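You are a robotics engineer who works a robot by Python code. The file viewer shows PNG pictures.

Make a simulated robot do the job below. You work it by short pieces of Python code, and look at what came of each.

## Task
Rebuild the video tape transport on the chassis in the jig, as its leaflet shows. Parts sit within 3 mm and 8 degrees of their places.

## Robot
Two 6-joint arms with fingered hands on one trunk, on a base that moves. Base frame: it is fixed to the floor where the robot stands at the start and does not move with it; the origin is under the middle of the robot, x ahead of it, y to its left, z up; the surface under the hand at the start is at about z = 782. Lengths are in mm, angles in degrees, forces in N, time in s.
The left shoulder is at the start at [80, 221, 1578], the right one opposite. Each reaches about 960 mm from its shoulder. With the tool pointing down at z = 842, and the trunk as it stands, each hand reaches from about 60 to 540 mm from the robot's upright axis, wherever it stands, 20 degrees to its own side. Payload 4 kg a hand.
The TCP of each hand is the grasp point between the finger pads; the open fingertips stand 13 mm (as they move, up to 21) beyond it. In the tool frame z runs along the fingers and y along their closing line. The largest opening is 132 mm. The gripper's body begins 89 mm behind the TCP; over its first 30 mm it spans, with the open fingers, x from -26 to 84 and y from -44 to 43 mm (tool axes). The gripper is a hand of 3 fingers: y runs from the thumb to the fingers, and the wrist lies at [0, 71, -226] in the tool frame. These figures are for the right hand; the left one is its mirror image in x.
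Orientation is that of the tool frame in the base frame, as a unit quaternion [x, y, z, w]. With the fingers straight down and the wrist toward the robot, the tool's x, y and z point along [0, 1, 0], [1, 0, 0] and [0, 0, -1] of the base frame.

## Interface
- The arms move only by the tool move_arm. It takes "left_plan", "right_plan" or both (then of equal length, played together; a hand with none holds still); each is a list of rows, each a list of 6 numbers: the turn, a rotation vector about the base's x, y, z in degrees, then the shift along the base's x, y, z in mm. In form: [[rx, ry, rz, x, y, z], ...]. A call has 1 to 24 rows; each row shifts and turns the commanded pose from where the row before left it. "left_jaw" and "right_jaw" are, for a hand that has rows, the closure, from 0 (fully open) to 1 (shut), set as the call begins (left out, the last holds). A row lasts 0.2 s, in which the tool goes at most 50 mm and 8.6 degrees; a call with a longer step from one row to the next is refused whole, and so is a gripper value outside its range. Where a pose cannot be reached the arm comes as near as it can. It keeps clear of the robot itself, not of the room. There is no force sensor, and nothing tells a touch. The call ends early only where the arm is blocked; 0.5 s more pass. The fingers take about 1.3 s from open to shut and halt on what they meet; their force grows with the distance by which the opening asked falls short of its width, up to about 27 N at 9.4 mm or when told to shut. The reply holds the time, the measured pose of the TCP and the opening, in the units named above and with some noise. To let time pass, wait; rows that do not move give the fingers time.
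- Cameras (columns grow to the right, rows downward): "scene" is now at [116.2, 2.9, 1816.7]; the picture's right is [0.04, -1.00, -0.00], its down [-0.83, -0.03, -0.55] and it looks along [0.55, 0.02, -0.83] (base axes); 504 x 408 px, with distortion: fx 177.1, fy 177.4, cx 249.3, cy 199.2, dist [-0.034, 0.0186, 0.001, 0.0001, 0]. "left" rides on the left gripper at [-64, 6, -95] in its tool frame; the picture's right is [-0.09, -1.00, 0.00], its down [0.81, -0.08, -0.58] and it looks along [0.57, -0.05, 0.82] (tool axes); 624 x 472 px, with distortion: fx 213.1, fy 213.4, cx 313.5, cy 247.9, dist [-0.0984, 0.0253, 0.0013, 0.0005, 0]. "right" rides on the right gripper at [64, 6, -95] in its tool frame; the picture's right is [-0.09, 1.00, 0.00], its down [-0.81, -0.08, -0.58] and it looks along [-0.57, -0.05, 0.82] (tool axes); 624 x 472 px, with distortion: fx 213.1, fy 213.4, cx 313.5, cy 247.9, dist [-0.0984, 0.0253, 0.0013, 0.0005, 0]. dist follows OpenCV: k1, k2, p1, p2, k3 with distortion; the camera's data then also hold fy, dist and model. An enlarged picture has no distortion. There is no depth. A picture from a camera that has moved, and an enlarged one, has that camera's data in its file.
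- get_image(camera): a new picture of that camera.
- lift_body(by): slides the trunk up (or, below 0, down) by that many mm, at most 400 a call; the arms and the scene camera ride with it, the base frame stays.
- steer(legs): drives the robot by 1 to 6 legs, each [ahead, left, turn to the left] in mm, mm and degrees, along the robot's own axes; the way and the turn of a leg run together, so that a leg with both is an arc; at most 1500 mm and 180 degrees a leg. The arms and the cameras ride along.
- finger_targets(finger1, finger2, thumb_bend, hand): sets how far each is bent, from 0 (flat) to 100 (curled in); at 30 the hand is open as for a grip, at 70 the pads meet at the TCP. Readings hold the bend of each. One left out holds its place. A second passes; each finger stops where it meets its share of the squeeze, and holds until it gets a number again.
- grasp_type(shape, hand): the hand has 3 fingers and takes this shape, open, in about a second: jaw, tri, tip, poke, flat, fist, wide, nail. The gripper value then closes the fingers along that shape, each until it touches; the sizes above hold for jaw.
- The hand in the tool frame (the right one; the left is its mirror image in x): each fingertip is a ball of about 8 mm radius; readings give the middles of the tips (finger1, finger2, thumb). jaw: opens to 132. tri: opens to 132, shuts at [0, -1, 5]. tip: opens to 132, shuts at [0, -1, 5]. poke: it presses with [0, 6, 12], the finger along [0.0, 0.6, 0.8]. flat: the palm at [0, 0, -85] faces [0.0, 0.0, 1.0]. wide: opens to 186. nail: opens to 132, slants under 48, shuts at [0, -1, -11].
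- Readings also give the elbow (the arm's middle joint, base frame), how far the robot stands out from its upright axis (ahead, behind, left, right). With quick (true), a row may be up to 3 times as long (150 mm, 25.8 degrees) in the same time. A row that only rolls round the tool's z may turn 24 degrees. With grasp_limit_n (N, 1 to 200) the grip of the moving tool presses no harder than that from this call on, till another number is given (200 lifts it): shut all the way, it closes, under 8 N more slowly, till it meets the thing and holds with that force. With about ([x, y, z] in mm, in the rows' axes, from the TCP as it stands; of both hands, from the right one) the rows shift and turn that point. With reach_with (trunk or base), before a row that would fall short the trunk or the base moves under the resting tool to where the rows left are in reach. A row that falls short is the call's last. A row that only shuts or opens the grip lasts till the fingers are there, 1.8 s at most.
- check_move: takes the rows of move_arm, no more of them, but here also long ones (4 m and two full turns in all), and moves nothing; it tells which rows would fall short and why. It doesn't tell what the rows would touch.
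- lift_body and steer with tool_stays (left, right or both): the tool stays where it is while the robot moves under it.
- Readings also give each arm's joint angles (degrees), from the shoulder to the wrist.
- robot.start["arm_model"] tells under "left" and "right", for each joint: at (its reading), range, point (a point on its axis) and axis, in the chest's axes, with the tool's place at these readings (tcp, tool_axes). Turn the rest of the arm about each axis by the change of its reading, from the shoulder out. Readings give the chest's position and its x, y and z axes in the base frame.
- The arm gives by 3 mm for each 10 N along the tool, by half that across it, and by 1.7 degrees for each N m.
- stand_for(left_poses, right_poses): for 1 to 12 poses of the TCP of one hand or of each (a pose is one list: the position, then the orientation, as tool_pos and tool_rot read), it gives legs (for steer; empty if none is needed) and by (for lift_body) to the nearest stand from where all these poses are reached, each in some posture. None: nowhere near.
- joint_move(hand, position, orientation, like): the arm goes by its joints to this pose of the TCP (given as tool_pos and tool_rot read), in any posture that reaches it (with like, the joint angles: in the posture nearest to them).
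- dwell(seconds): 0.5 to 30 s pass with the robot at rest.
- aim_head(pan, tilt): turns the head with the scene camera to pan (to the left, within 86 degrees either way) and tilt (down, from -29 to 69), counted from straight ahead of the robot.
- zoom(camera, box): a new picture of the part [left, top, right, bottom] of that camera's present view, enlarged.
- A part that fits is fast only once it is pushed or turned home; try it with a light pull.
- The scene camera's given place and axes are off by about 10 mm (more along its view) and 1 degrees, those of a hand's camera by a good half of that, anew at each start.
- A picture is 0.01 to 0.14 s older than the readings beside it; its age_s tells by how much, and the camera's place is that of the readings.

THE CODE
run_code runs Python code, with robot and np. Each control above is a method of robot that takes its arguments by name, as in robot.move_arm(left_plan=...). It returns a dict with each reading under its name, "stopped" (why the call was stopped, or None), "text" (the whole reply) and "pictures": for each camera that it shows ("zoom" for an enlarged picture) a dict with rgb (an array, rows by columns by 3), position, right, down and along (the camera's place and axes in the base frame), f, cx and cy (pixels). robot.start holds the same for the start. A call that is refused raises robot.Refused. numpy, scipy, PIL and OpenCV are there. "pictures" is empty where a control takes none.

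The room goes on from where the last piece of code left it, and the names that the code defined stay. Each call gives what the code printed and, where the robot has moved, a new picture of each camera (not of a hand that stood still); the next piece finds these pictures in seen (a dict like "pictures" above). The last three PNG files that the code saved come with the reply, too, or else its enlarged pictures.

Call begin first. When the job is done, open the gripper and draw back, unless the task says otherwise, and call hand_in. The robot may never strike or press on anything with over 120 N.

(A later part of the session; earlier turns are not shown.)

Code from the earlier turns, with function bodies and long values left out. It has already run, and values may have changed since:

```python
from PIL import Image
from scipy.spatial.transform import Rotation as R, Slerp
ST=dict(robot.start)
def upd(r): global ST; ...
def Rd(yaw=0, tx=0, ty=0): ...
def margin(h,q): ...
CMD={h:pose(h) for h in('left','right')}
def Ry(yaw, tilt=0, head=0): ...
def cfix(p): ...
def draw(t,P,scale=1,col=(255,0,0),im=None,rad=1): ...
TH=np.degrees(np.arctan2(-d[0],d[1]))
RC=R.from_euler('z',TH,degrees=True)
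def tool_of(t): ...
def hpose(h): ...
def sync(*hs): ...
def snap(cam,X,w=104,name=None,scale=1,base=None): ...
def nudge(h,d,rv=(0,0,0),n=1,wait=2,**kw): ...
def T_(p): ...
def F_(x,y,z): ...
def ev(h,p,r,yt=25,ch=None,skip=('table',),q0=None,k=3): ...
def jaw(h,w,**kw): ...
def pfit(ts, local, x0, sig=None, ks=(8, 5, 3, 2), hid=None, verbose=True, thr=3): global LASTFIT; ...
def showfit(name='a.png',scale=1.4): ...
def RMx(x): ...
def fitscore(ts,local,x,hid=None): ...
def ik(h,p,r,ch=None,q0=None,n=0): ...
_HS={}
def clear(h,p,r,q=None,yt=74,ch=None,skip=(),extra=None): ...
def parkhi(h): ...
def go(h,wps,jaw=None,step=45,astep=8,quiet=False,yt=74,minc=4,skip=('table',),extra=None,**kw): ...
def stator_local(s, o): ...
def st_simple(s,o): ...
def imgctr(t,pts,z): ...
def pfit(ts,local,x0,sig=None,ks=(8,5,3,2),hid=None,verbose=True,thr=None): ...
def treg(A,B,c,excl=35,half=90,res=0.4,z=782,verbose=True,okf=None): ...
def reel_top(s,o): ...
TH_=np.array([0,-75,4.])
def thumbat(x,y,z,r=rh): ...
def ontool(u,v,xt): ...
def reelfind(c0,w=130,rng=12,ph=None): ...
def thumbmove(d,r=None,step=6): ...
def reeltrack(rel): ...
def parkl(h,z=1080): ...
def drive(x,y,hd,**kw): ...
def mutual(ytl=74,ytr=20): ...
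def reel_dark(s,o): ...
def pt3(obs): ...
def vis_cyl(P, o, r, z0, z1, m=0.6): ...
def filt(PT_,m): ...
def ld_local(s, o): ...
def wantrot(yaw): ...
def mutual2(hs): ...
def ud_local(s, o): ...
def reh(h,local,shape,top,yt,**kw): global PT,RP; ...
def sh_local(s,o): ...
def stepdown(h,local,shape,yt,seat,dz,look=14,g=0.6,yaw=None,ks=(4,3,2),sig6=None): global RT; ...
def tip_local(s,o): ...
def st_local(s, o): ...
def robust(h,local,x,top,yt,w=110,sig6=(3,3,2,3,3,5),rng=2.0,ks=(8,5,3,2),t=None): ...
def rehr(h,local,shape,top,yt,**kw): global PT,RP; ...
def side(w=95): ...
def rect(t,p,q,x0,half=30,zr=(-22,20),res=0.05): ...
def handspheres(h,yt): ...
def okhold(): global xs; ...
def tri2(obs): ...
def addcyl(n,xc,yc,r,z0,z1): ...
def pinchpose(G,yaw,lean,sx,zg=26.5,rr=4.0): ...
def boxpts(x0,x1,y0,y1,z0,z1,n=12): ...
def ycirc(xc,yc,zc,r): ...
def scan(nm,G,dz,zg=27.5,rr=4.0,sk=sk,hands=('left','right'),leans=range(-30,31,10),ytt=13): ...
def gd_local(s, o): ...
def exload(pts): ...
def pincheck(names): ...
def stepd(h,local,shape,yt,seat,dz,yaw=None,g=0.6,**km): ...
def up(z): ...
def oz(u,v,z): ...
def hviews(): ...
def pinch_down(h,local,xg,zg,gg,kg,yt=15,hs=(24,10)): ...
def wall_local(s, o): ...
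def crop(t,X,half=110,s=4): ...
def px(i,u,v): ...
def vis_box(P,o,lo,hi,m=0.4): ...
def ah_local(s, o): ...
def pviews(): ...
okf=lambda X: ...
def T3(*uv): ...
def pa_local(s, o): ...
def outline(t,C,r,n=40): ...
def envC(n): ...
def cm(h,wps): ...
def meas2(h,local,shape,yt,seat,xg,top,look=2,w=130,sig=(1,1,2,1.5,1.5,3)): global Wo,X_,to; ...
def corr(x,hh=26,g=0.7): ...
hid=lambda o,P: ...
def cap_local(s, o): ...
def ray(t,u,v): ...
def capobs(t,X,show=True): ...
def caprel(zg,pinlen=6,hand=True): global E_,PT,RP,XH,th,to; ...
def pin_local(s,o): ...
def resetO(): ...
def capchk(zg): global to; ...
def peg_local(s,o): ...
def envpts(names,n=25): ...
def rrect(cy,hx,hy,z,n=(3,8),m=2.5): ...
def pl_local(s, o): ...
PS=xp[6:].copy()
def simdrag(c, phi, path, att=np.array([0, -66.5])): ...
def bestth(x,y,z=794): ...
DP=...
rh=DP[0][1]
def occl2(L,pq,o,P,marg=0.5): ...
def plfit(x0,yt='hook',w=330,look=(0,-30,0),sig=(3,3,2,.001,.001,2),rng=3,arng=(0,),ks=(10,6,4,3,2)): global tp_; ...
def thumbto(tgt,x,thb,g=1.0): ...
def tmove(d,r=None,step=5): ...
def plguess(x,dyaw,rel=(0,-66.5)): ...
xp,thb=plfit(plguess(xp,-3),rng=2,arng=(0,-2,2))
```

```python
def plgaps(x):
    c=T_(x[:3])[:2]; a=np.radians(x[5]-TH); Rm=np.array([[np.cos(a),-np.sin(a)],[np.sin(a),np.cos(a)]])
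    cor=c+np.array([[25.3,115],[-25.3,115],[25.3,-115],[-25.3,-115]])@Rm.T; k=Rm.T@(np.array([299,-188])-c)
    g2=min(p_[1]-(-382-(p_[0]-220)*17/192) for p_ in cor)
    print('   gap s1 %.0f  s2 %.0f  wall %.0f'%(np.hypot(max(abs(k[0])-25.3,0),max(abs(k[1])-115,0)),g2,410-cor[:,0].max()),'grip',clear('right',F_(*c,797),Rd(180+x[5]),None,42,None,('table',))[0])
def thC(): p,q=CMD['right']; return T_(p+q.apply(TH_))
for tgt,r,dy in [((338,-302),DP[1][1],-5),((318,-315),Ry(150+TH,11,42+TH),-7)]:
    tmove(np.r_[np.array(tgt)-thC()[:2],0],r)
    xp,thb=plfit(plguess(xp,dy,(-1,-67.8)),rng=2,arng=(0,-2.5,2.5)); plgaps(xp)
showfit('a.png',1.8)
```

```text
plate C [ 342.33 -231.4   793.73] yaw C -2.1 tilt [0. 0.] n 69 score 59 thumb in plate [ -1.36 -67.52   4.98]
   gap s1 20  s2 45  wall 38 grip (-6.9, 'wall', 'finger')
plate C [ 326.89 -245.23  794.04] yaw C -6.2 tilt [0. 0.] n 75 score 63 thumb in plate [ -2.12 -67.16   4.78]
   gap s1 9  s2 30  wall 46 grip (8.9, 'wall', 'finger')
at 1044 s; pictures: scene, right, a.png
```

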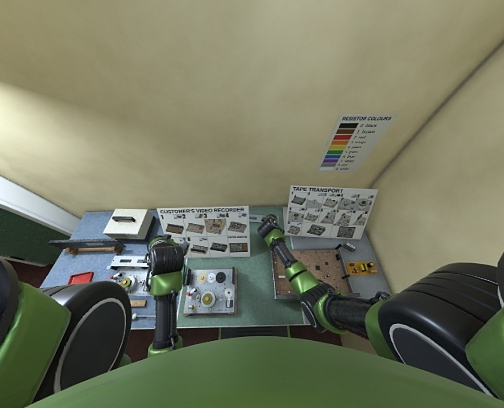

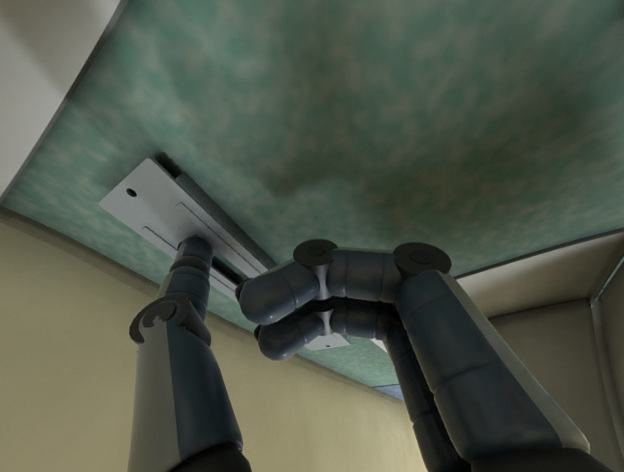

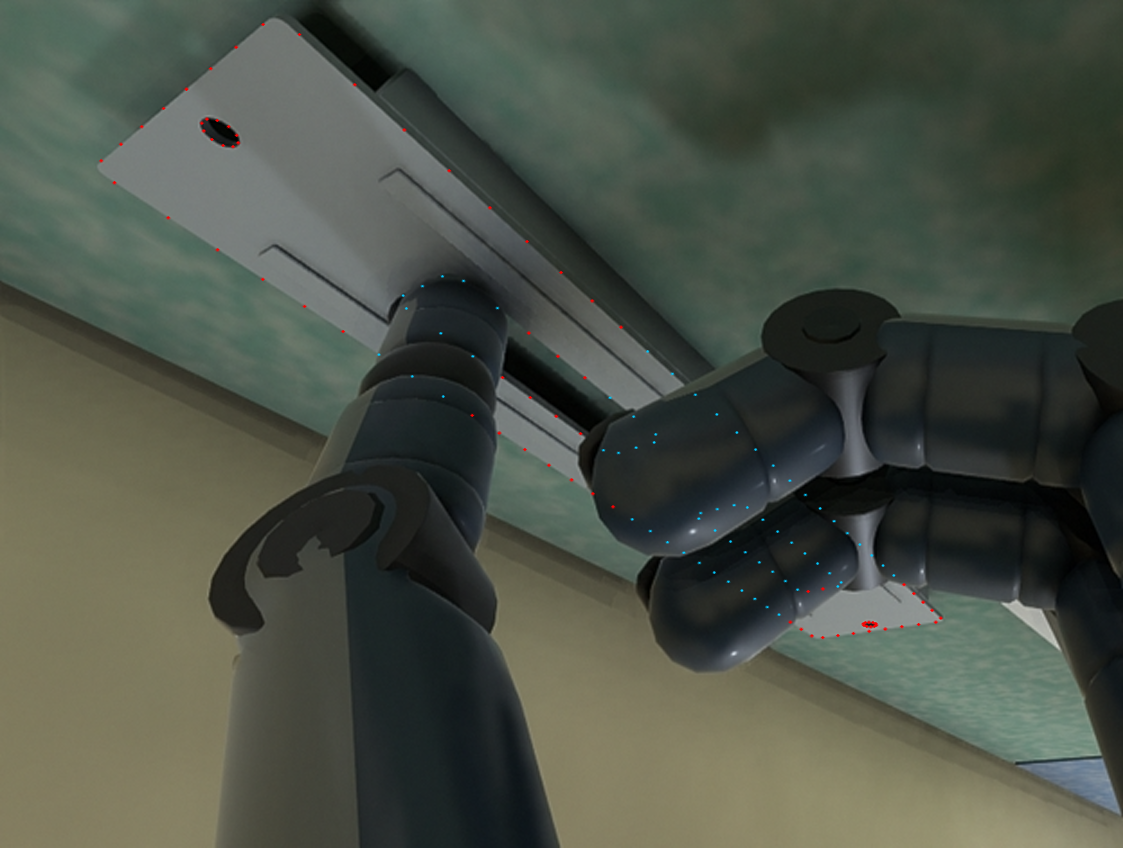

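```python
for xy in [(318,-320),(305,-326),(290,-328)]:
    for yw in (140,130,120,110):
        best=[]
        for tx,hd in [(8,42),(14,42),(14,60),(8,70),(18,30),(14,15),(8,10)]:
            r=Ry(yw+TH,tx,hd+TH); w=thumbat(*xy,797,r); s=ik('right',*w,None,q0=ST['right_joint angles'])
            if s: best.append((clear('right',*w,s[0],'hook',None,('table',))[0],tx,hd,round(margin('right',s[0]))))
        print(xy,yw,max(best))
```

```text
(318, -320) 140 ((45.7, 'vcrpost', 'camera'), 14, 42, 62)
(318, -320) 130 ((32.3, 's1board', 'wrist'), 14, 60, 54)
(318, -320) 120 ((14.8, 's1board', 'wrist'), 18, 30, 51)
(318, -320) 110 ((-3.5, 's1board', 'wrist'), 18, 30, 45)
(305, -326) 140 ((45.3, 's2board', 'finger'), 14, 60, 61)
(305, -326) 130 ((43.9, 's1board', 'wrist'), 14, 60, 53)
(305, -326) 120 ((23.6, 's1board', 'wrist'), 14, 60, 47)
(305, -326) 110 ((9.1, 's1board', 'wrist'), 18, 30, 44)
(290, -328) 140 ((43.4, 's2board', 'finger'), 8, 70, 54)
(290, -328) 130 ((36.0, 'vcrpost', 'camera'), 14, 60, 53)
(290, -328) 120 ((33.7, 's1board', 'wrist'), 14, 60, 46)
(290, -328) 110 ((20.1, 'vcrpost', 'camera'), 18, 30, 43)
at 1044 s; pictures: none, as the robot has not moved
```

```python
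for tgt,r,dy in [((317,-320),Ry(140+TH,12,48+TH),-8),((305,-326),Ry(130+TH,13,55+TH),-9)]:
    tmove(np.r_[np.array(tgt)-thC()[:2],0],r)
    xp,thb=plfit(plguess(xp,dy,(-1.5,-67.5)),rng=2,arng=(0,-2.5,2.5)); plgaps(xp)
showfit('a.png',1.8)
```

```text
plate C [ 336.53 -252.49  793.35] yaw C -12.8 tilt [0. 0.] n 41 score 18 thumb in plate [ -6.83 -67.1    5.36]
   gap s1 26  s2 22  wall 23 grip (0.4, 'wall', 'finger')
plate C [ 337.67 -262.3   791.83] yaw C -17.3 tilt [0. 0.] n 27 score 16 thumb in plate [-11.4  -66.41   6.05]
   gap s1 34  s2 12  wall 14 grip (0.6, 'wall', 'finger')
at 1047 s; pictures: scene, right, a.png
```

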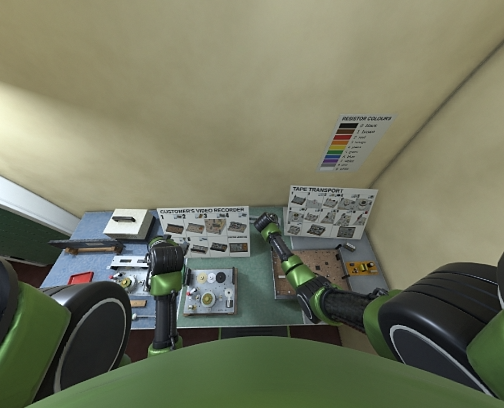

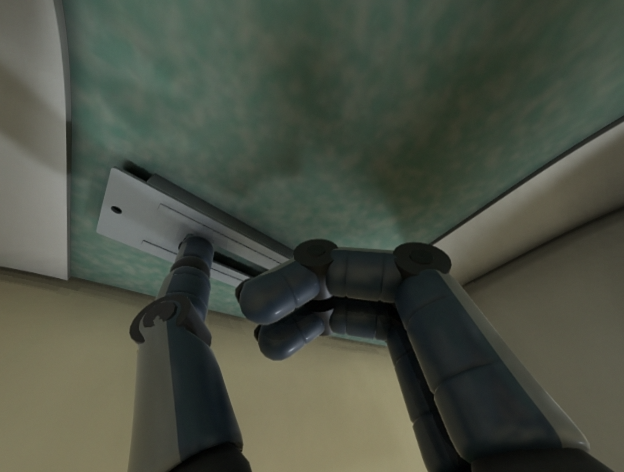

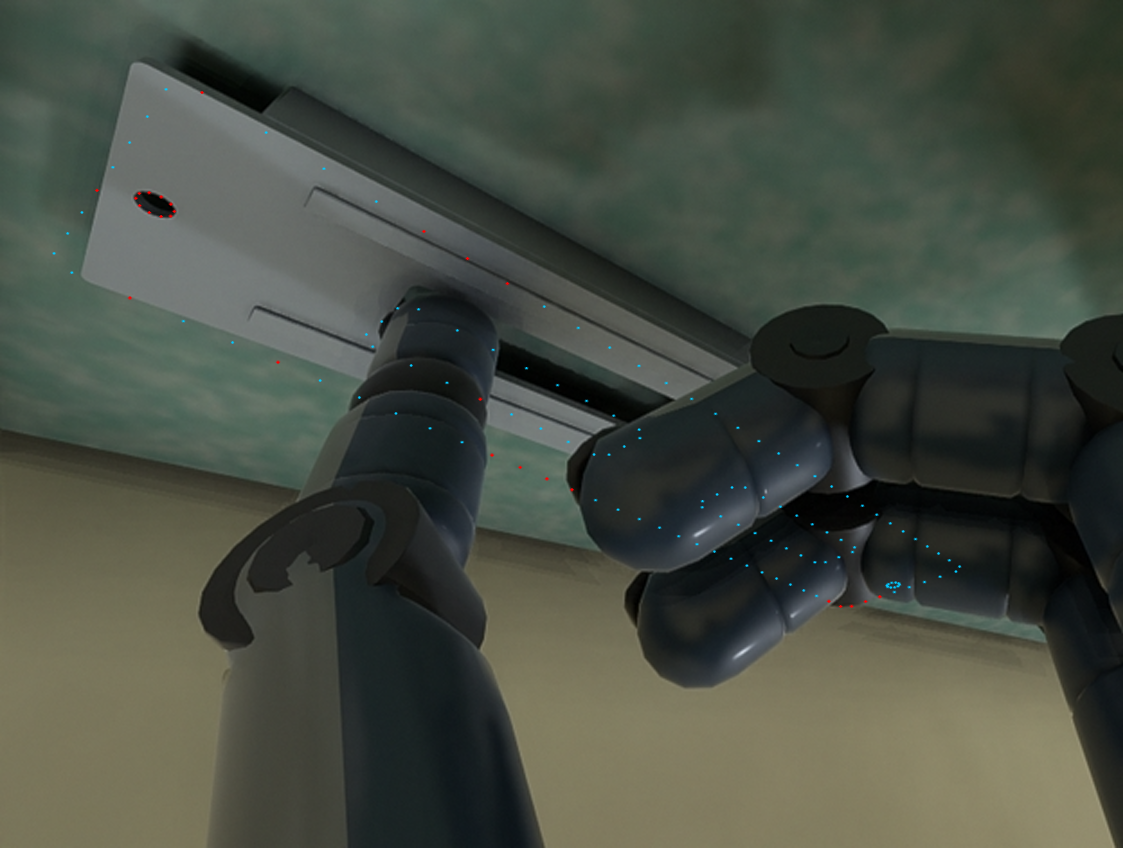

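```python
best=None
p,q=tool_of(tp_); L=_HS['right','hook'][:36]; hid=lambda o,P:occl2(L,(p,q),o,P)
for ya in np.arange(-16,0,1.5):
    for rx in (-3,-1.5,0):
        x0=xp.copy(); x0[5]=TH+ya; x0[2]=793.5; x0=plguess(x0,0,(rx,-67.5))
        try: x1=pfit([tp_],pl_local,x0,[3,3,2,.001,.001,2]+[1e-3]*7,(10,6,4,3,2),hid,False)
        except Exception: continue
        s_=fitscore([tp_],pl_local,x1,hid)
        if best is None or s_>best[0]: best=(s_,x1)
xp,thb=plfit(best[1],rng=0.5); plgaps(xp); showfit('a.png',1.8)
```

```text
plate C [ 319.64 -258.15  792.49] yaw C -8.0 tilt [0. 0.] n 46 score 41 thumb in plate [ -3.56 -65.29   5.39]
   gap s1 5  s2 16  wall 49 grip (16.4, 'wall', 'finger')
at 1047 s; pictures: a.png
```

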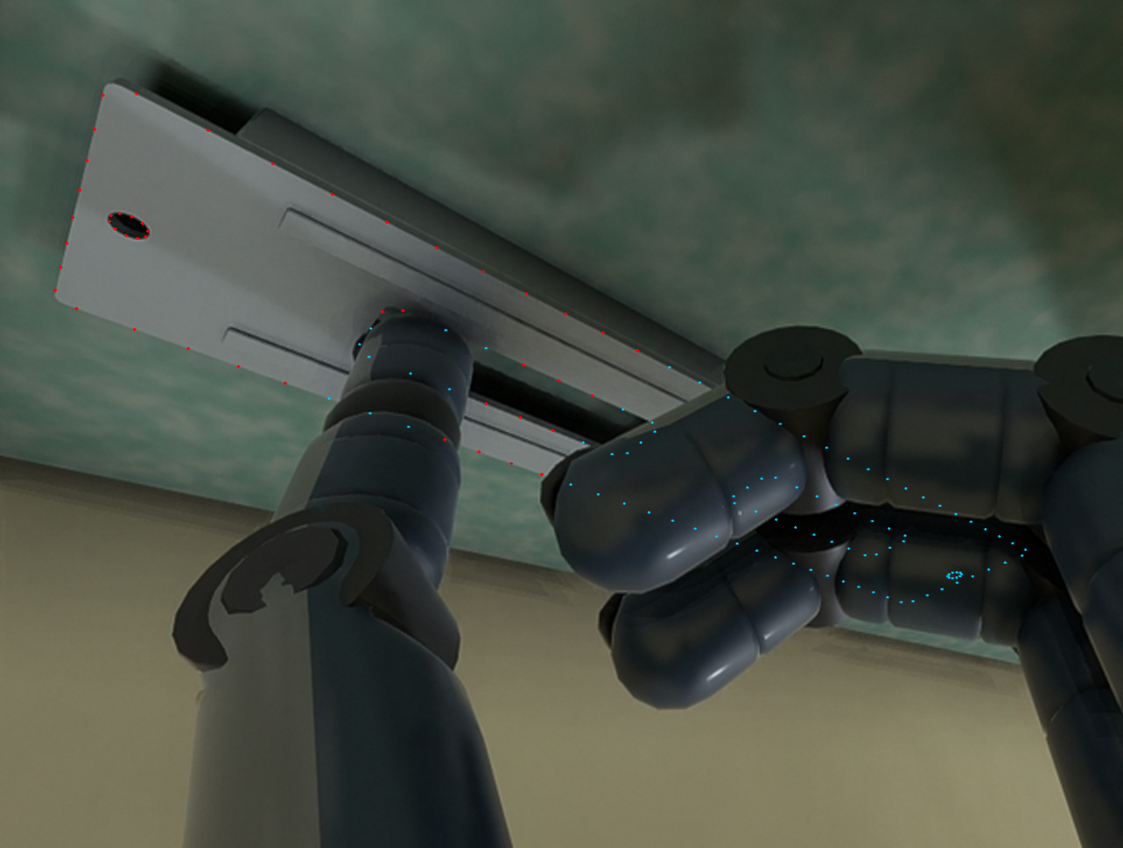

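```python
tmove([2.5,1.5,1.0]); tmove([0,0,25],step=6)
xp,thb=plfit(xp,rng=1.5); plgaps(xp)
tmove([20,20,70],Ry(160+TH,10,30+TH),step=20)
upd(robot.grasp_type(shape='jaw',hand='right')); sync(); print(ST['right_fingertips'],T_(hpose('right')[0]))
c=T_(xp[:3])
for yt in (36,42):
    for z in (797,850,900): print(yt,z,ev('right',F_(c[0],c[1],z),Rd(180+xp[5]),yt,k=4))
```

```text
plate C [ 318.89 -258.48  793.32] yaw C -8.1 tilt [0. 0.] n 65 score 61 thumb in plate [ -3.27 -64.65  28.19]
   gap s1 4  s2 16  wall 50 grip (17.2, 'wall', 'finger')
[[12.4, 71.8, 6.4], [-12.1, 72.0, 5.6], [-0.1, -74.9, 3.7]] [ 258.   -279.22  888.38]
36 797 ([-21, 19, 0, 54, -29, -41, -134], [(7.8, 's1board', 'wrist'), (19.3, 'wall', 'finger'), (37.1, 's2board', 'camera'), (45.1, 's1base', 'finger')])
36 850 ([-21, 16, 0, 68, -24, -51, -141], [(11.7, 's1board', 'wrist'), (19.3, 'wall', 'finger'), (38.2, 's2board', 'camera'), (71.5, 's1base', 'finger')])
36 900 ([-21, 15, 0, 78, -22, -59, -145], [(19.3, 'wall', 'finger'), (39.2, 's1board', 'flange'), (47.6, 's2board', 'camera'), (113.4, 's1base', 'finger')])
42 797 ([-21, 19, 0, 54, -29, -41, -134], [(7.8, 's1board', 'wrist'), (17.2, 'wall', 'finger'), (37.1, 's2board', 'camera'), (44.4, 's1base', 'finger')])
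42 850 ([-21, 16, 0, 68, -24, -51, -141], [(11.7, 's1board', 'wrist'), (17.2, 'wall', 'finger'), (38.2, 's2board', 'camera'), (70.9, 's1base', 'finger')])
42 900 ([-21, 15, 0, 78, -22, -59, -145], [(17.2, 'wall', 'finger'), (39.2, 's1board', 'flange'), (47.6, 's2board', 'camera'), (113.0, 's1base', 'finger')])
at 1053 s; pictures: scene, right, 3913_zoom.png
```

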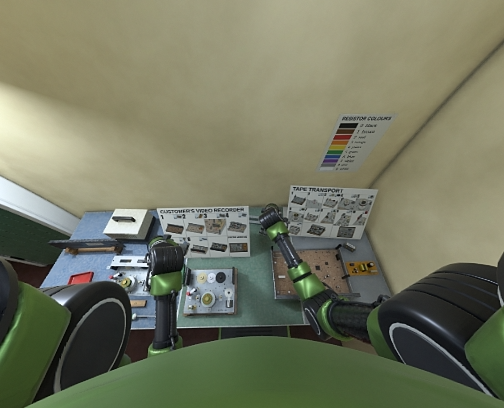

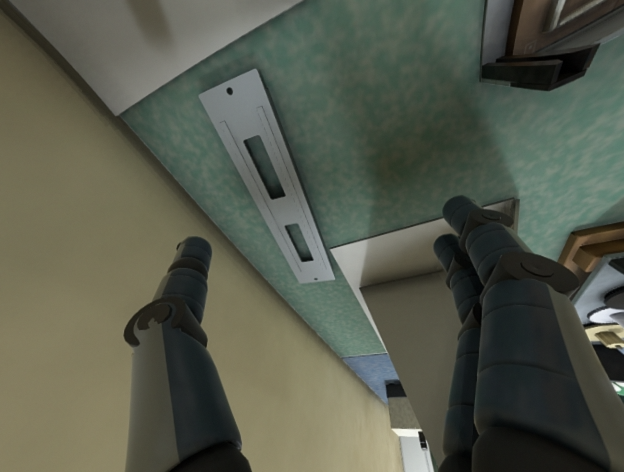

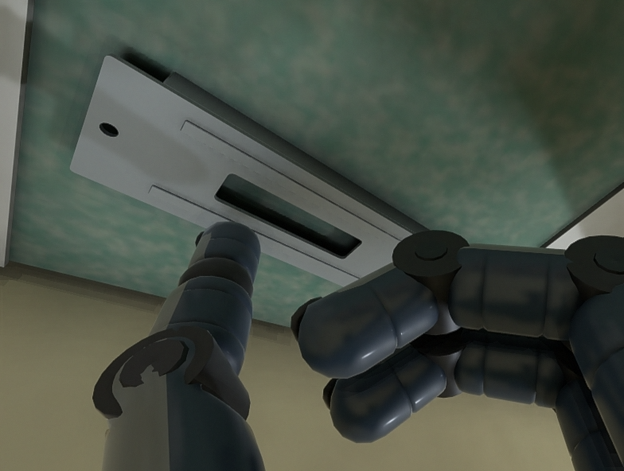

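```python
go('right',[(F_(312,-272,880),Rd(180+xp[5]))],step=20,yt=74,jaw=1-90/132) if False else None
upd(robot.grasp_type(shape='nail',hand='right')); sync()
for w in (70,62,56,50,46,56): jaw('right',w); upd(robot.dwell(seconds=0.5)); print('    ',ST['right_fingertips'])
p,q=hpose('right'); t=snap('right',p+q.apply([0,0,-10]),260); Image.fromarray(t['rgb']).resize((1248,944),Image.LANCZOS).save('a.png'); tn2=t
```

```text
ask 70 w 70.0 [[12.8, 42.8, 3.7], [-12.1, 43.0, 4.2], [0.1, -44.2, 2.8]]
     [[12.8, 42.8, 3.7], [-12.1, 43.0, 4.2], [0.1, -44.2, 2.8]]
ask 62 w 62.0 [[12.2, 38.9, -2.3], [-12.9, 38.1, -0.7], [0.0, -39.8, -2.8]]
     [[12.2, 38.9, -2.3], [-12.9, 38.1, -0.7], [0.0, -39.8, -2.8]]
ask 56 w 56.0 [[12.4, 34.5, -4.9], [-12.2, 35.1, -5.4], [-0.2, -37.0, -5.8]]
     [[12.5, 35.9, -4.7], [-12.2, 36.4, -6.4], [-0.2, -37.8, -6.6]]
ask 50 w 51.6 [[12.2, 33.0, -7.4], [-12.1, 31.2, -7.2], [-0.2, -32.0, -10.0]]
     [[12.1, 32.7, -8.3], [-13.3, 32.7, -9.0], [0.3, -33.7, -10.2]]
ask 46 w 44.9 [[12.1, 30.4, -10.8], [-12.2, 30.0, -11.0], [-0.3, -30.9, -11.2]]
     [[11.9, 30.3, -10.7], [-11.6, 30.6, -10.7], [-0.3, -30.9, -11.2]]
ask 56 w 56.3 [[11.7, 35.6, -5.4], [-12.7, 35.9, -5.0], [0.1, -36.9, -4.9]]
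     [[11.7, 35.6, -5.4], [-12.7, 35.9, -5.0], [-0.5, -37.4, -6.4]]
at 1064 s; pictures: scene, right, a.png
```

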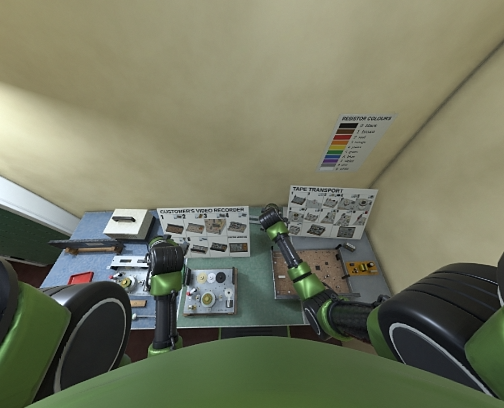

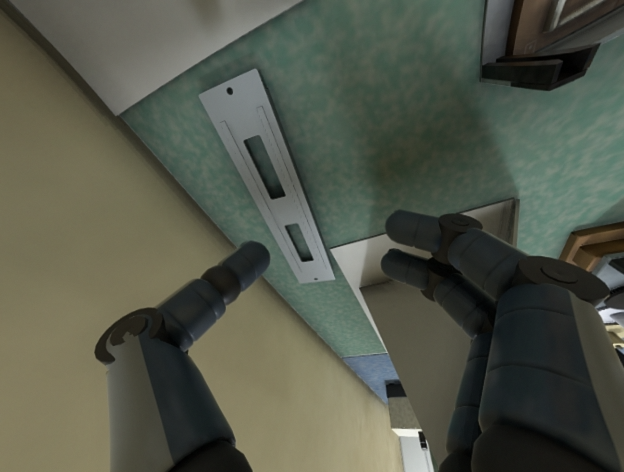

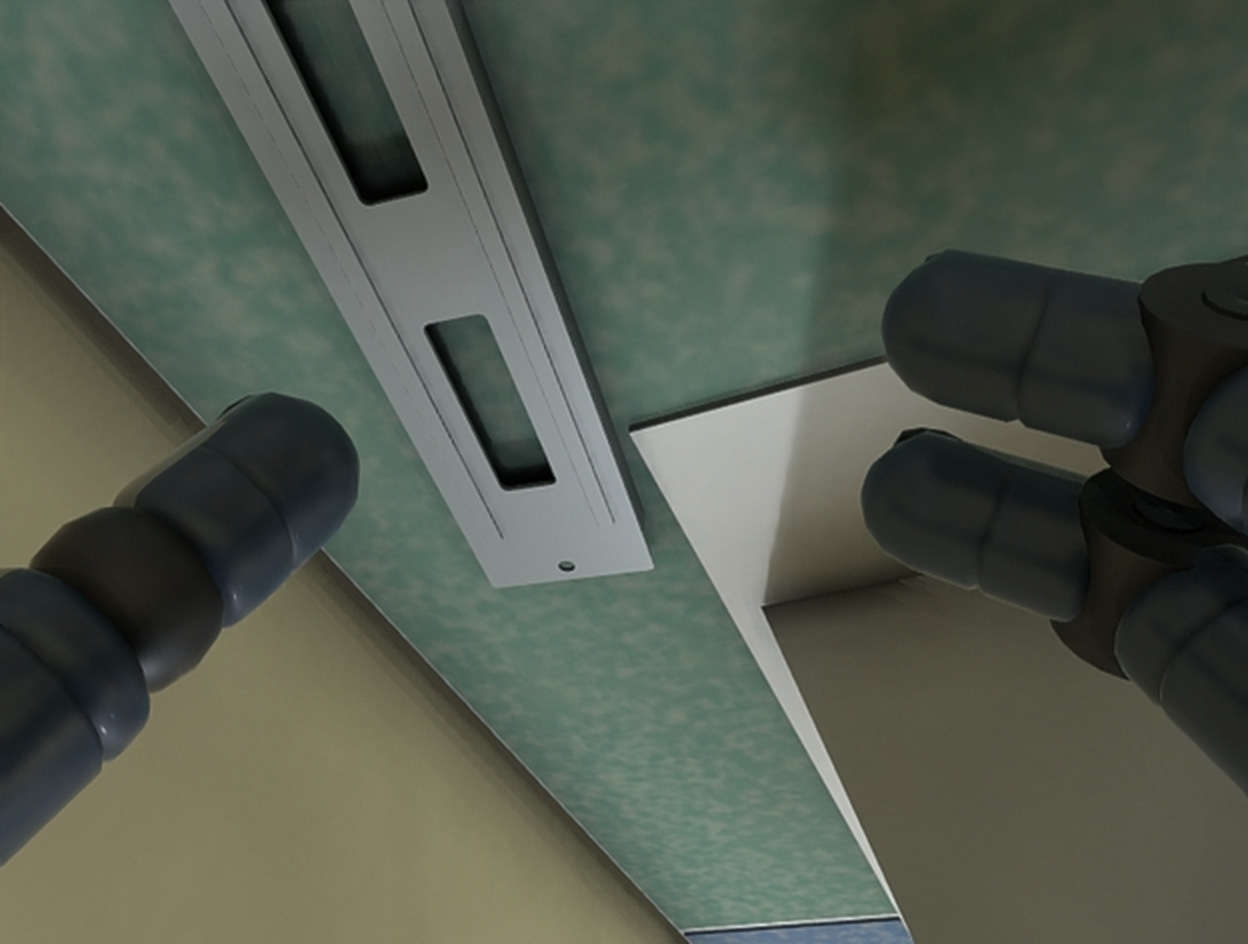

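```python
_hs_old=handspheres
def plpts(): return np.array([[sx*20.5,y,-5,5.2] for sx in(1,-1) for y in np.linspace(-110.5,110.5,23)])
def plhand(cx,cy,ya,ztop,off=0,tz=-8.5):
    # hand pose for a plate pose; ball centres (tool z=tz) 1.5 below the top face
    r=Rd(180+ya+TH); c=F_(cx,cy,ztop)+R.from_euler('z',ya+TH,degrees=True).apply([0,off,-1.5]); return c-r.apply([0,-0.5,tz]),r
def plload(off,tz=-8.5):
    # plate spheres in the tool frame
    P=plpts(); return np.array([[-(a[1]-off),-a[0]-0.5,tz-1.5-a[2],a[3]] for a in P])
YN=('n',34)
for cx,cy,ya,z in [(318.9,-258.5,-8.1,792.5),(320,-262,-20,792.5),(310,-268,-32,792.5),(295,-275,-42,792.5),(280,-278,-50,792.5),(250,-272,-62,792.5),(200,-255,-75,792.5)]:
    for off in (-12,0):
        w=plhand(cx,cy,ya,z,off); s=ik('right',*w,None,q0=ST['right_joint angles'])
        c=clear('right',*w,s[0],YN,None,('table',))[:2]; Ld=plload(off); cl=[a for a in clear('right',*w,None,YN,None,('table',),Ld) if a[2]=='load'][:2]
        print((cx,cy,ya),off,round(margin('right',s[0])),c,cl)
```

```text
(318.9, -258.5, -8.1) -12 38 [(7.6, 'wall', 'finger'), (19.8, 's1board', 'wrist')] [(4.6, 's1base', 'load'), (14.9, 's2base', 'load')]
(318.9, -258.5, -8.1) 0 40 [(5.9, 'wall', 'finger'), (8.4, 's1board', 'wrist')] [(4.6, 's1base', 'load'), (14.9, 's2base', 'load')]
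(320, -262, -20) -12 47 [(9.8, 's1board', 'wrist'), (12.7, 'wall', 'finger')] [(11.0, 's2base', 'load'), (19.6, 's1base', 'load')]
(320, -262, -20) 0 44 [(-0.4, 's1board', 'wrist'), (8.6, 'wall', 'finger')] [(11.0, 's2base', 'load'), (19.6, 's1base', 'load')]
(310, -268, -32) -12 48 [(1.7, 's1board', 'wrist'), (27.4, 's2board', 'camera')] [(8.4, 's2base', 'load'), (18.9, 'wall', 'load')]
(310, -268, -32) 0 44 [(-7.5, 's1board', 'wrist'), (25.3, 'wall', 'finger')] [(8.4, 's2base', 'load'), (18.9, 'wall', 'load')]
(295, -275, -42) -12 50 [(-2.2, 's1board', 'wrist'), (38.2, 's2board', 'camera')] [(7.4, 's2base', 'load'), (8.4, 's2board', 'load')]
(295, -275, -42) 0 46 [(-10.9, 's1board', 'wrist'), (33.7, 's1base', 'finger')] [(7.4, 's2base', 'load'), (8.4, 's2board', 'load')]
(280, -278, -50) -12 49 [(-6.4, 's1board', 'wrist'), (39.7, 's1base', 'finger')] [(15.3, 's2board', 'load'), (15.7, 's2base', 'load')]
(280, -278, -50) 0 48 [(-14.8, 's1board', 'wrist'), (32.5, 's1base', 'finger')] [(15.3, 's2board', 'load'), (15.7, 's2base', 'load')]
(250, -272, -62) -12 39 [(-11.7, 's1board', 'wrist'), (26.4, 'vcrpost', 'camera')] [(-5.4, 'vcrpost', 'load'), (-2.4, 'vcr', 'load')]
(250, -272, -62) 0 40 [(-22.2, 's1board', 'wrist'), (22.9, 's1base', 'finger')] [(-5.4, 'vcrpost', 'load'), (-2.4, 'vcr', 'load')]
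(200, -255, -75) -12 27 [(6.0, 's1board', 'flange'), (10.4, 's1base', 'finger')] [(-10.7, 'vcr', 'load'), (-2.8, 'vcrpost', 'load')]
(200, -255, -75) 0 28 [(-2.4, 's1board', 'flange'), (8.6, 's1base', 'finger')] [(-10.7, 'vcr', 'load'), (-2.8, 'vcrpost', 'load')]
at 1064 s; pictures: none, as the robot has not moved
```

```python
r=robot.get_image(camera='right'); b=dict(r['pictures']['right']); b['cam']='right'; b=cfix(b); p,q=tool_of(b)
def ontool(u,v,xt):
    o,d=ray(b,u,v); o=q.inv().apply(o-p); d=q.inv().apply(d); return o+d*(xt-o[0])/d[0]
for uv in [(120,338),(95,350),(103,330),(112,400),(118,470)]: print(uv,ontool(*uv,12),ontool(*uv,0))
L=handspheres('right',('n',36))[:36]; 
im=draw(b,p+q.apply(L[:,:3]),2); Image.fromarray(im).save('a.png')
z=robot.zoom(camera='scene',box=[300,100,410,189])['pictures']['zoom']; zs1=dict(z); Image.fromarray(z['rgb']).resize((1008,816)).save('b.png'); print({k:v for k,v in z.items() if k!='rgb'})
```

```text
(120, 338) [ 12.   -65.49 -57.89] [  0.   -80.49 -49.98]
(95, 350) [ 12.   -70.85 -61.59] [  0.   -87.1  -54.55]
(103, 330) [ 12.   -74.31 -54.8 ] [ -0.   -91.37 -46.17]
(112, 400) [ 12.   -54.21 -74.38] [  0.   -66.57 -70.32]
(118, 470) [ 12.   -42.97 -85.46] [  0.   -52.7  -83.99]
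{'position': array([ 492.2, -453.3, 1734.8]), 'right': array([ 0.07, -1.  ,  0.  ]), 'down': array([-0.83, -0.06, -0.56]), 'along': array([ 0.56,  0.04, -0.83]), 'f': 794.1, 'cx': -228.1, 'cy': 452.9, 'age_s': 0.043}
at 1064 s; pictures: a.png, b.png
```

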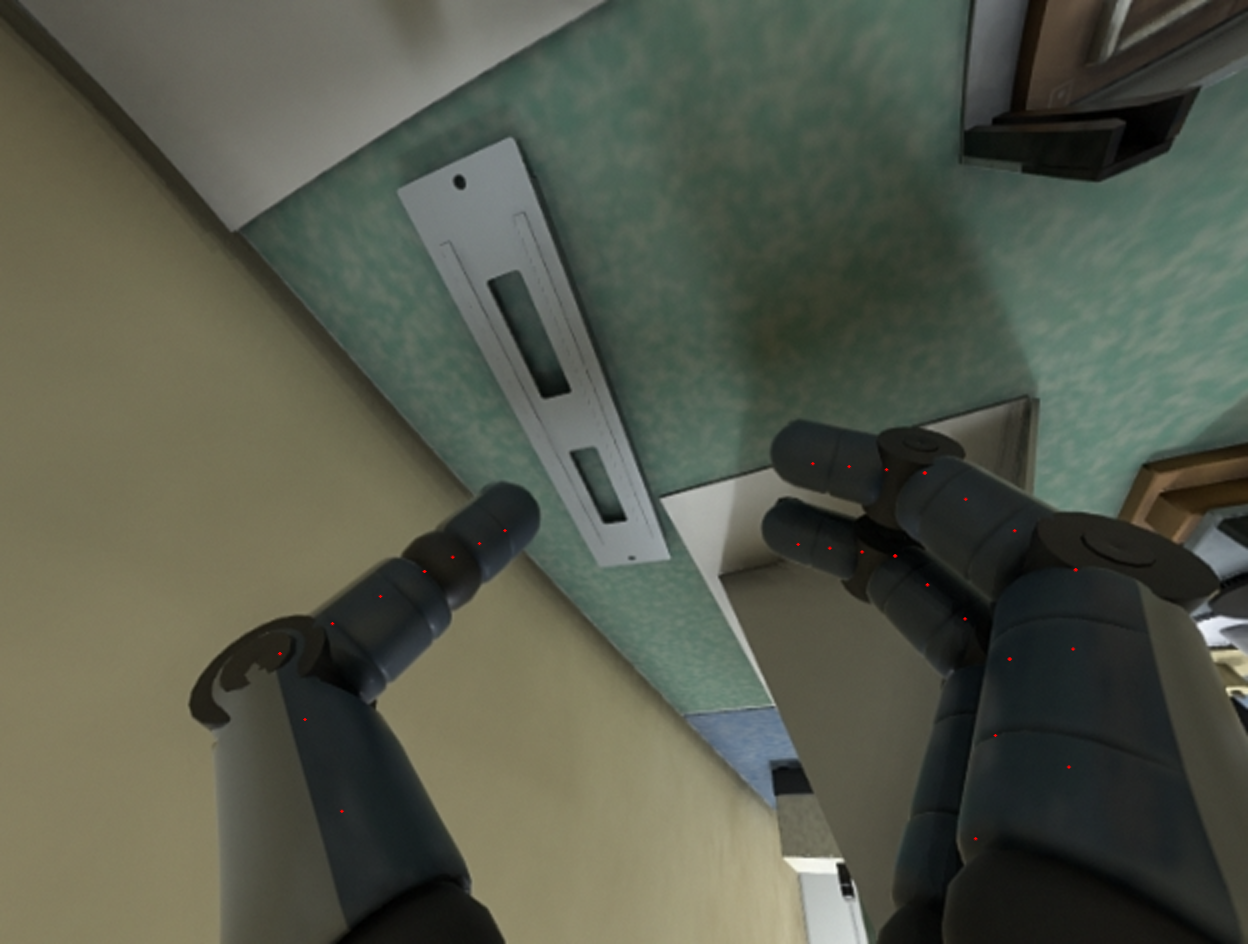

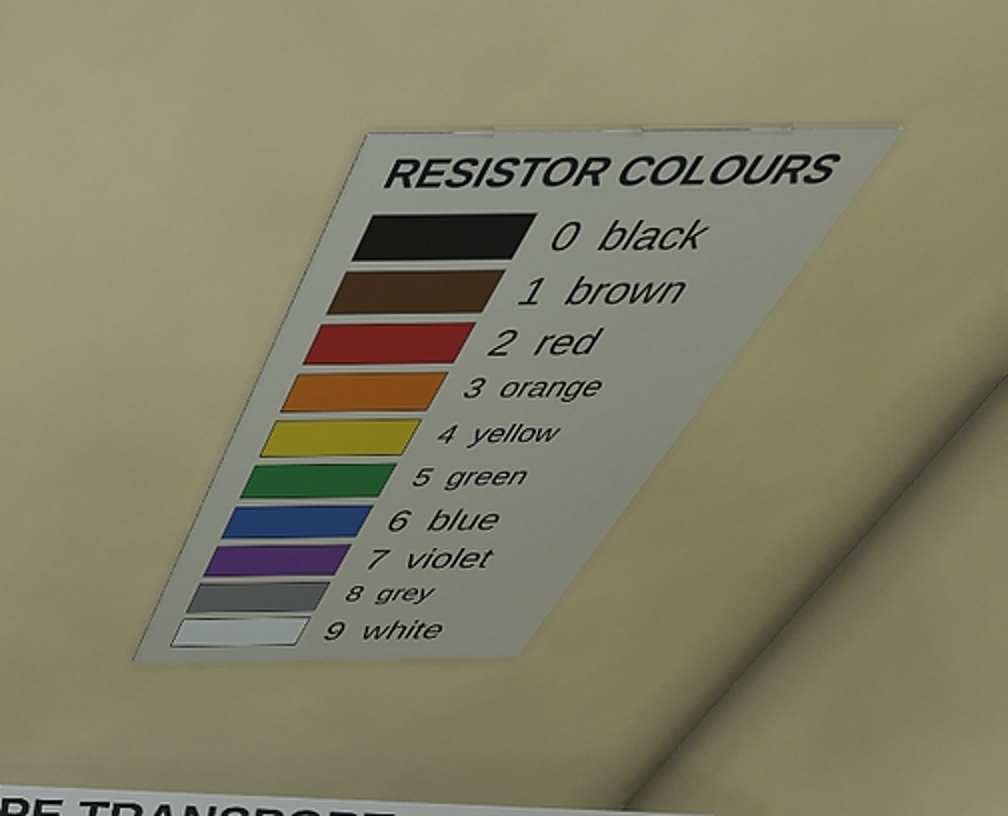

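```python
c=T_(xp[:3]); ya=xp[5]-TH
w1=plhand(c[0]-4,c[1],ya,792.5+85,-8); w2=plhand(c[0],c[1],ya,792.5+45,-6)
go('right',[w1,w2],step=15,yt=YN,minc=4)
xp,thb=plfit(xp,yt=YN,w=380,look=(0,0,0),rng=1.5); plgaps(xp)
z=robot.zoom(camera='scene',box=[232,186,316,254])['pictures']['zoom']; Image.fromarray(z['rgb']).resize((1008,816)).save('b.png'); showfit('a.png',1.6)
print(ev('right',*hpose('right'),YN))
```

```text
right at [ 974.92 -485.13  826.66] err [ 0.48  0.2  -0.84] [-0.05 -0.11 -0.14] w 56.4 q [-21, 16, 0, 65, -25, -47, -140] t 1066.5
   clearance (6.8, 'wall', 'finger')
plate C [ 317.34 -257.68  792.21] yaw C -8.1 tilt [0. 0.] n 113 score 105 thumb in plate [39.   -5.95 40.92]
   gap s1 3  s2 16  wall 51 grip (18.7, 'wall', 'finger')
([-21, 17, 0, 63, -25, -47, -139], [(6.4, 'wall', 'finger'), (13.3, 's1board', 'wrist'), (31.1, 's2board', 'camera')])
at 1067 s; pictures: scene, right, b.png, a.png
```

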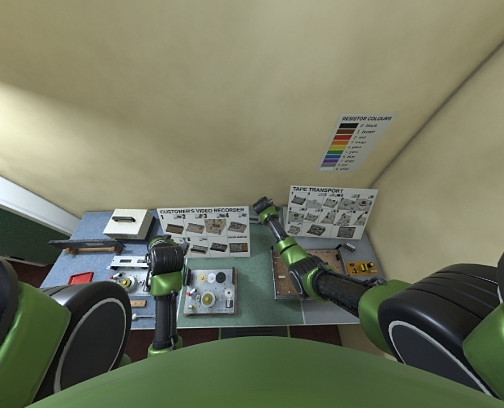

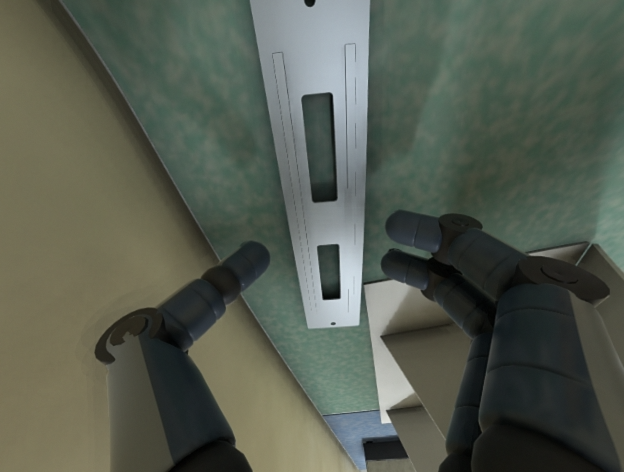

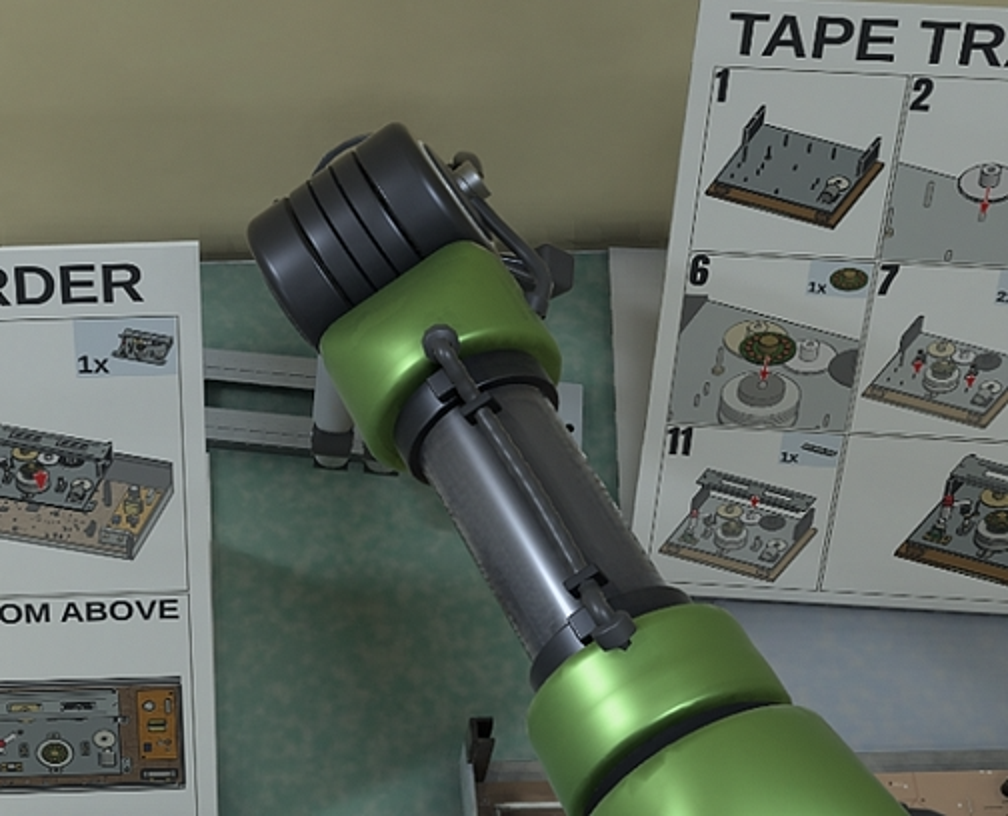

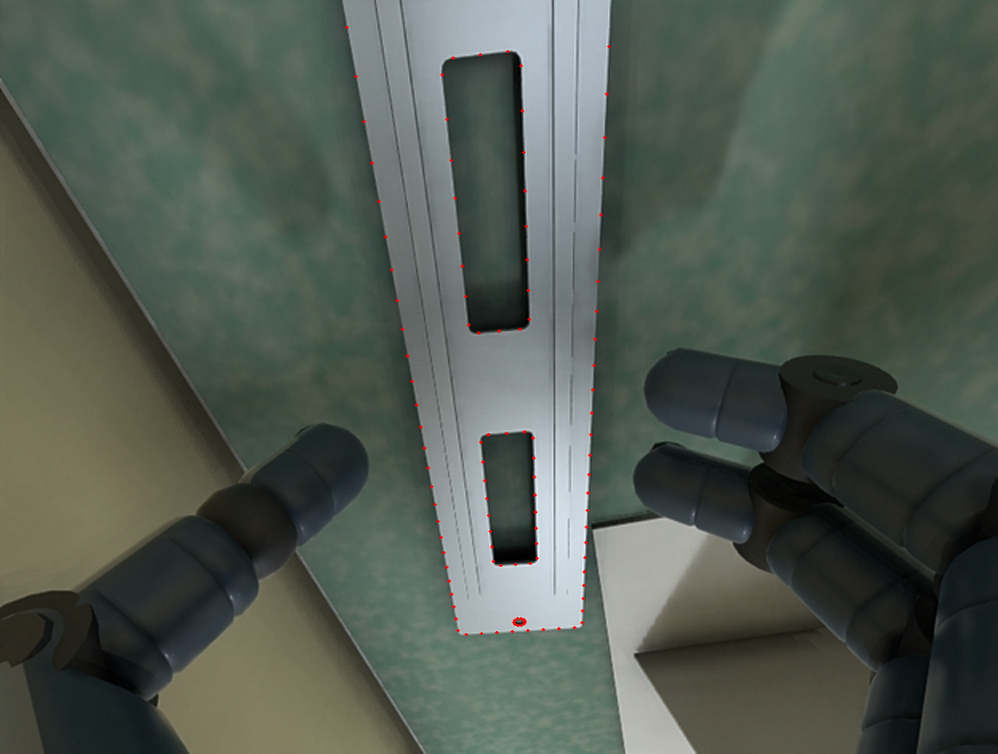

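```python
def pltool(x):
    p,q=tool_of(tp_); pt=q.inv().apply(x[:3]-p); rv=(q.inv()*RMx(x)*RPN.inv()).as_rotvec(degrees=True); print('   plate in tool',pt,'rot',rv,'w',ST['right_gripper_width'],ST['right_fingertips'],'z %.1f'%hpose('right')[0][2]); return p,q,pt
RPN=Rd(180).inv()
def plservo(zt,g=1.0,yt=YN,x_t=-0.7,y_t=-0.7):
    global xp
    p,q=tool_of(tp_); r=Rd(180+xp[5]); rv=(r*q.inv()).as_rotvec(degrees=True); d=xp[:3]-r.apply([x_t,y_t,zt])-p
    if np.abs(rv).max()<0.35: rv[:]=0
    d[:2]*=g; print('d',d,rv); nudge('right',d,rv,n=max(1,int(np.linalg.norm(d)/5)))
    xp,thb=plfit(xp,yt=yt,w=380,look=(0,0,0),rng=1.0); return pltool(xp)
pltool(xp); plservo(14); plservo(5,0.8); showfit('a.png',1.6)
```

```text
plate in tool [-6.36  1.7  34.44] rot [-0.11 -0.05 -0.18] w 56.4 [[11.7, 35.6, -5.4], [-12.7, 35.9, -5.0], [-0.5, -37.4, -6.4]] z 826.7
d [ -1.89   5.79 -20.45] [0. 0. 0.]
plate C [ 316.66 -257.47  793.85] yaw C -8.1 tilt [0. 0.] n 107 score 98 thumb in plate [36.15 -0.36 19.91]
   plate in tool [-0.74 -1.21 13.44] rot [-0.11 -0.02 -0.2 ] w 56.4 [[11.7, 35.6, -5.4], [-12.7, 35.9, -5.0], [-0.5, -37.4, -6.4]] z 807.3
d [ 0.43 -0.   -8.44] [0. 0. 0.]
plate C [ 316.45 -259.03  792.61] yaw C -8.0 tilt [0. 0.] n 104 score 94 thumb in plate [37.42  0.08 11.49]
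   plate in tool [-0.27  0.05  4.99] rot [-0.15 -0.01 -0.23] w 56.4 [[11.7, 35.6, -5.4], [-12.7, 35.9, -5.0], [-0.5, -37.4, -6.4]] z 797.6
at 1069 s; pictures: scene, right, a.png
```

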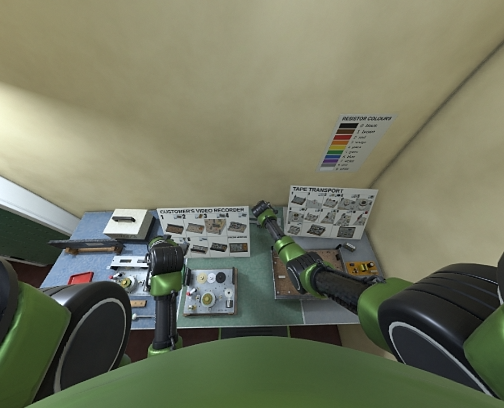

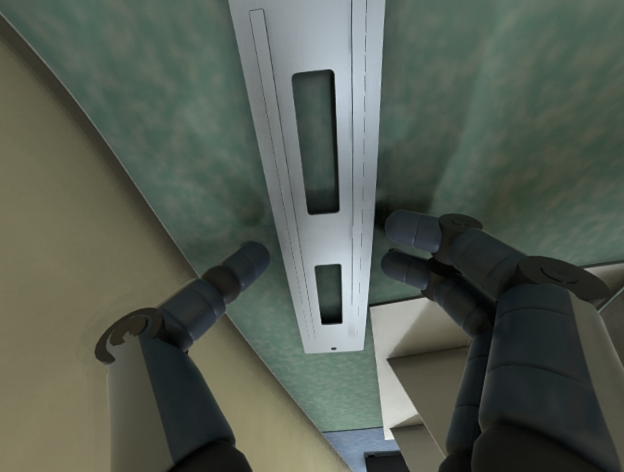

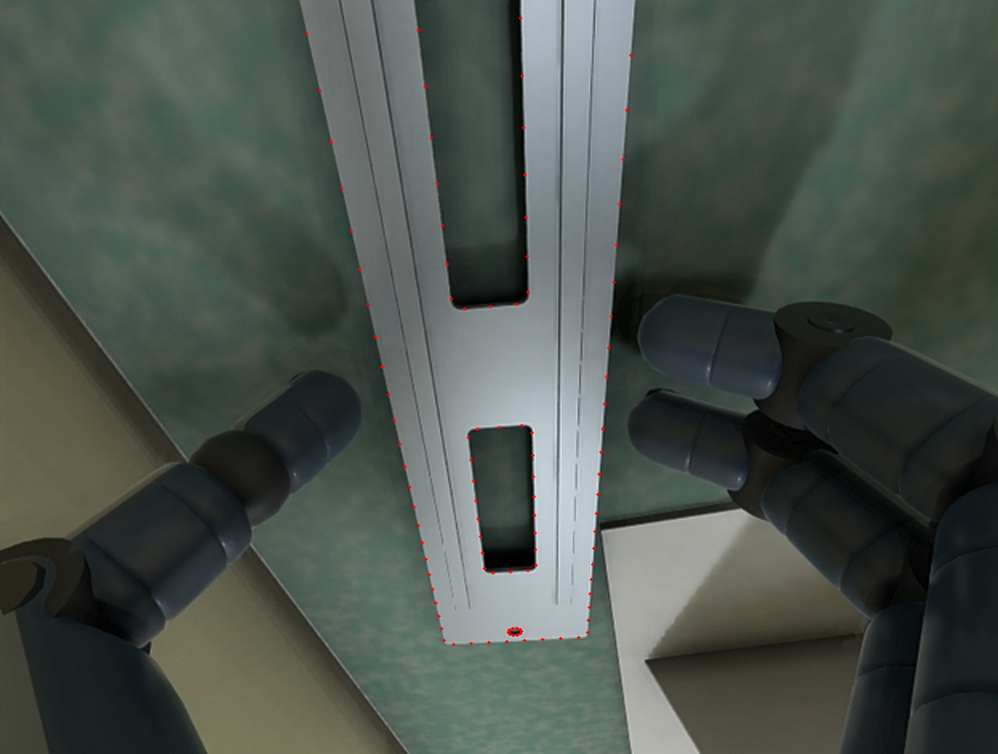

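```python
plservo(-3,0.6)
for i in range(3):
    nudge('right',np.array([0,0,-1.6]),n=1); xp,thb=plfit(xp,yt=YN,w=380,look=(0,0,0),rng=0.5); p,q,pt=pltool(xp)
z=robot.zoom(camera='scene',box=[232,186,316,254])['pictures']['zoom']; Image.fromarray(z['rgb']).resize((1008,816)).save('b.png'); showfit('a.png',1.6)
```

```text
d [-0.46 -0.22 -7.99] [0. 0. 0.]
plate C [ 317.4  -257.74  792.7 ] yaw C -8.0 tilt [0. 0.] n 104 score 92 thumb in plate [37.28 -1.28  3.9 ]
   plate in tool [-1.66 -0.11 -2.57] rot [-0.11  0.02 -0.18] w 56.4 [[11.7, 35.6, -5.4], [-12.7, 35.9, -5.0], [-0.5, -37.4, -6.4]] z 790.1
plate C [ 317.27 -257.24  793.27] yaw C -8.1 tilt [0. 0.] n 104 score 95 thumb in plate [36.87 -0.86  3.13]
   plate in tool [-1.23 -0.51 -3.41] rot [-0.22 -0.06 -0.2 ] w 56.4 [[11.7, 35.6, -5.4], [-12.7, 35.9, -5.0], [-0.5, -37.4, -6.4]] z 789.9
plate C [ 317.89 -257.57  793.6 ] yaw C -8.2 tilt [0. 0.] n 103 score 94 thumb in plate [36.5  -1.65  1.08]
   plate in tool [-2.02 -0.9  -5.38] rot [-0.08 -0.08 -0.21] w 56.4 [[11.7, 35.6, -5.4], [-12.7, 35.9, -5.0], [-0.5, -37.4, -6.4]] z 788.2
plate C [ 316.53 -257.5   793.28] yaw C -8.0 tilt [0. 0.] n 103 score 95 thumb in plate [36.25 -2.29  0.23]
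   plate in tool [-1.73 -1.04 -6.57] rot [-0.32 -0.03 -0.26] w 56.3 [[11.7, 35.6, -5.4], [-12.7, 35.9, -5.0], [0.4, -37.3, -6.6]] z 786.7
at 1072 s; pictures: scene, right, b.png, a.png
```

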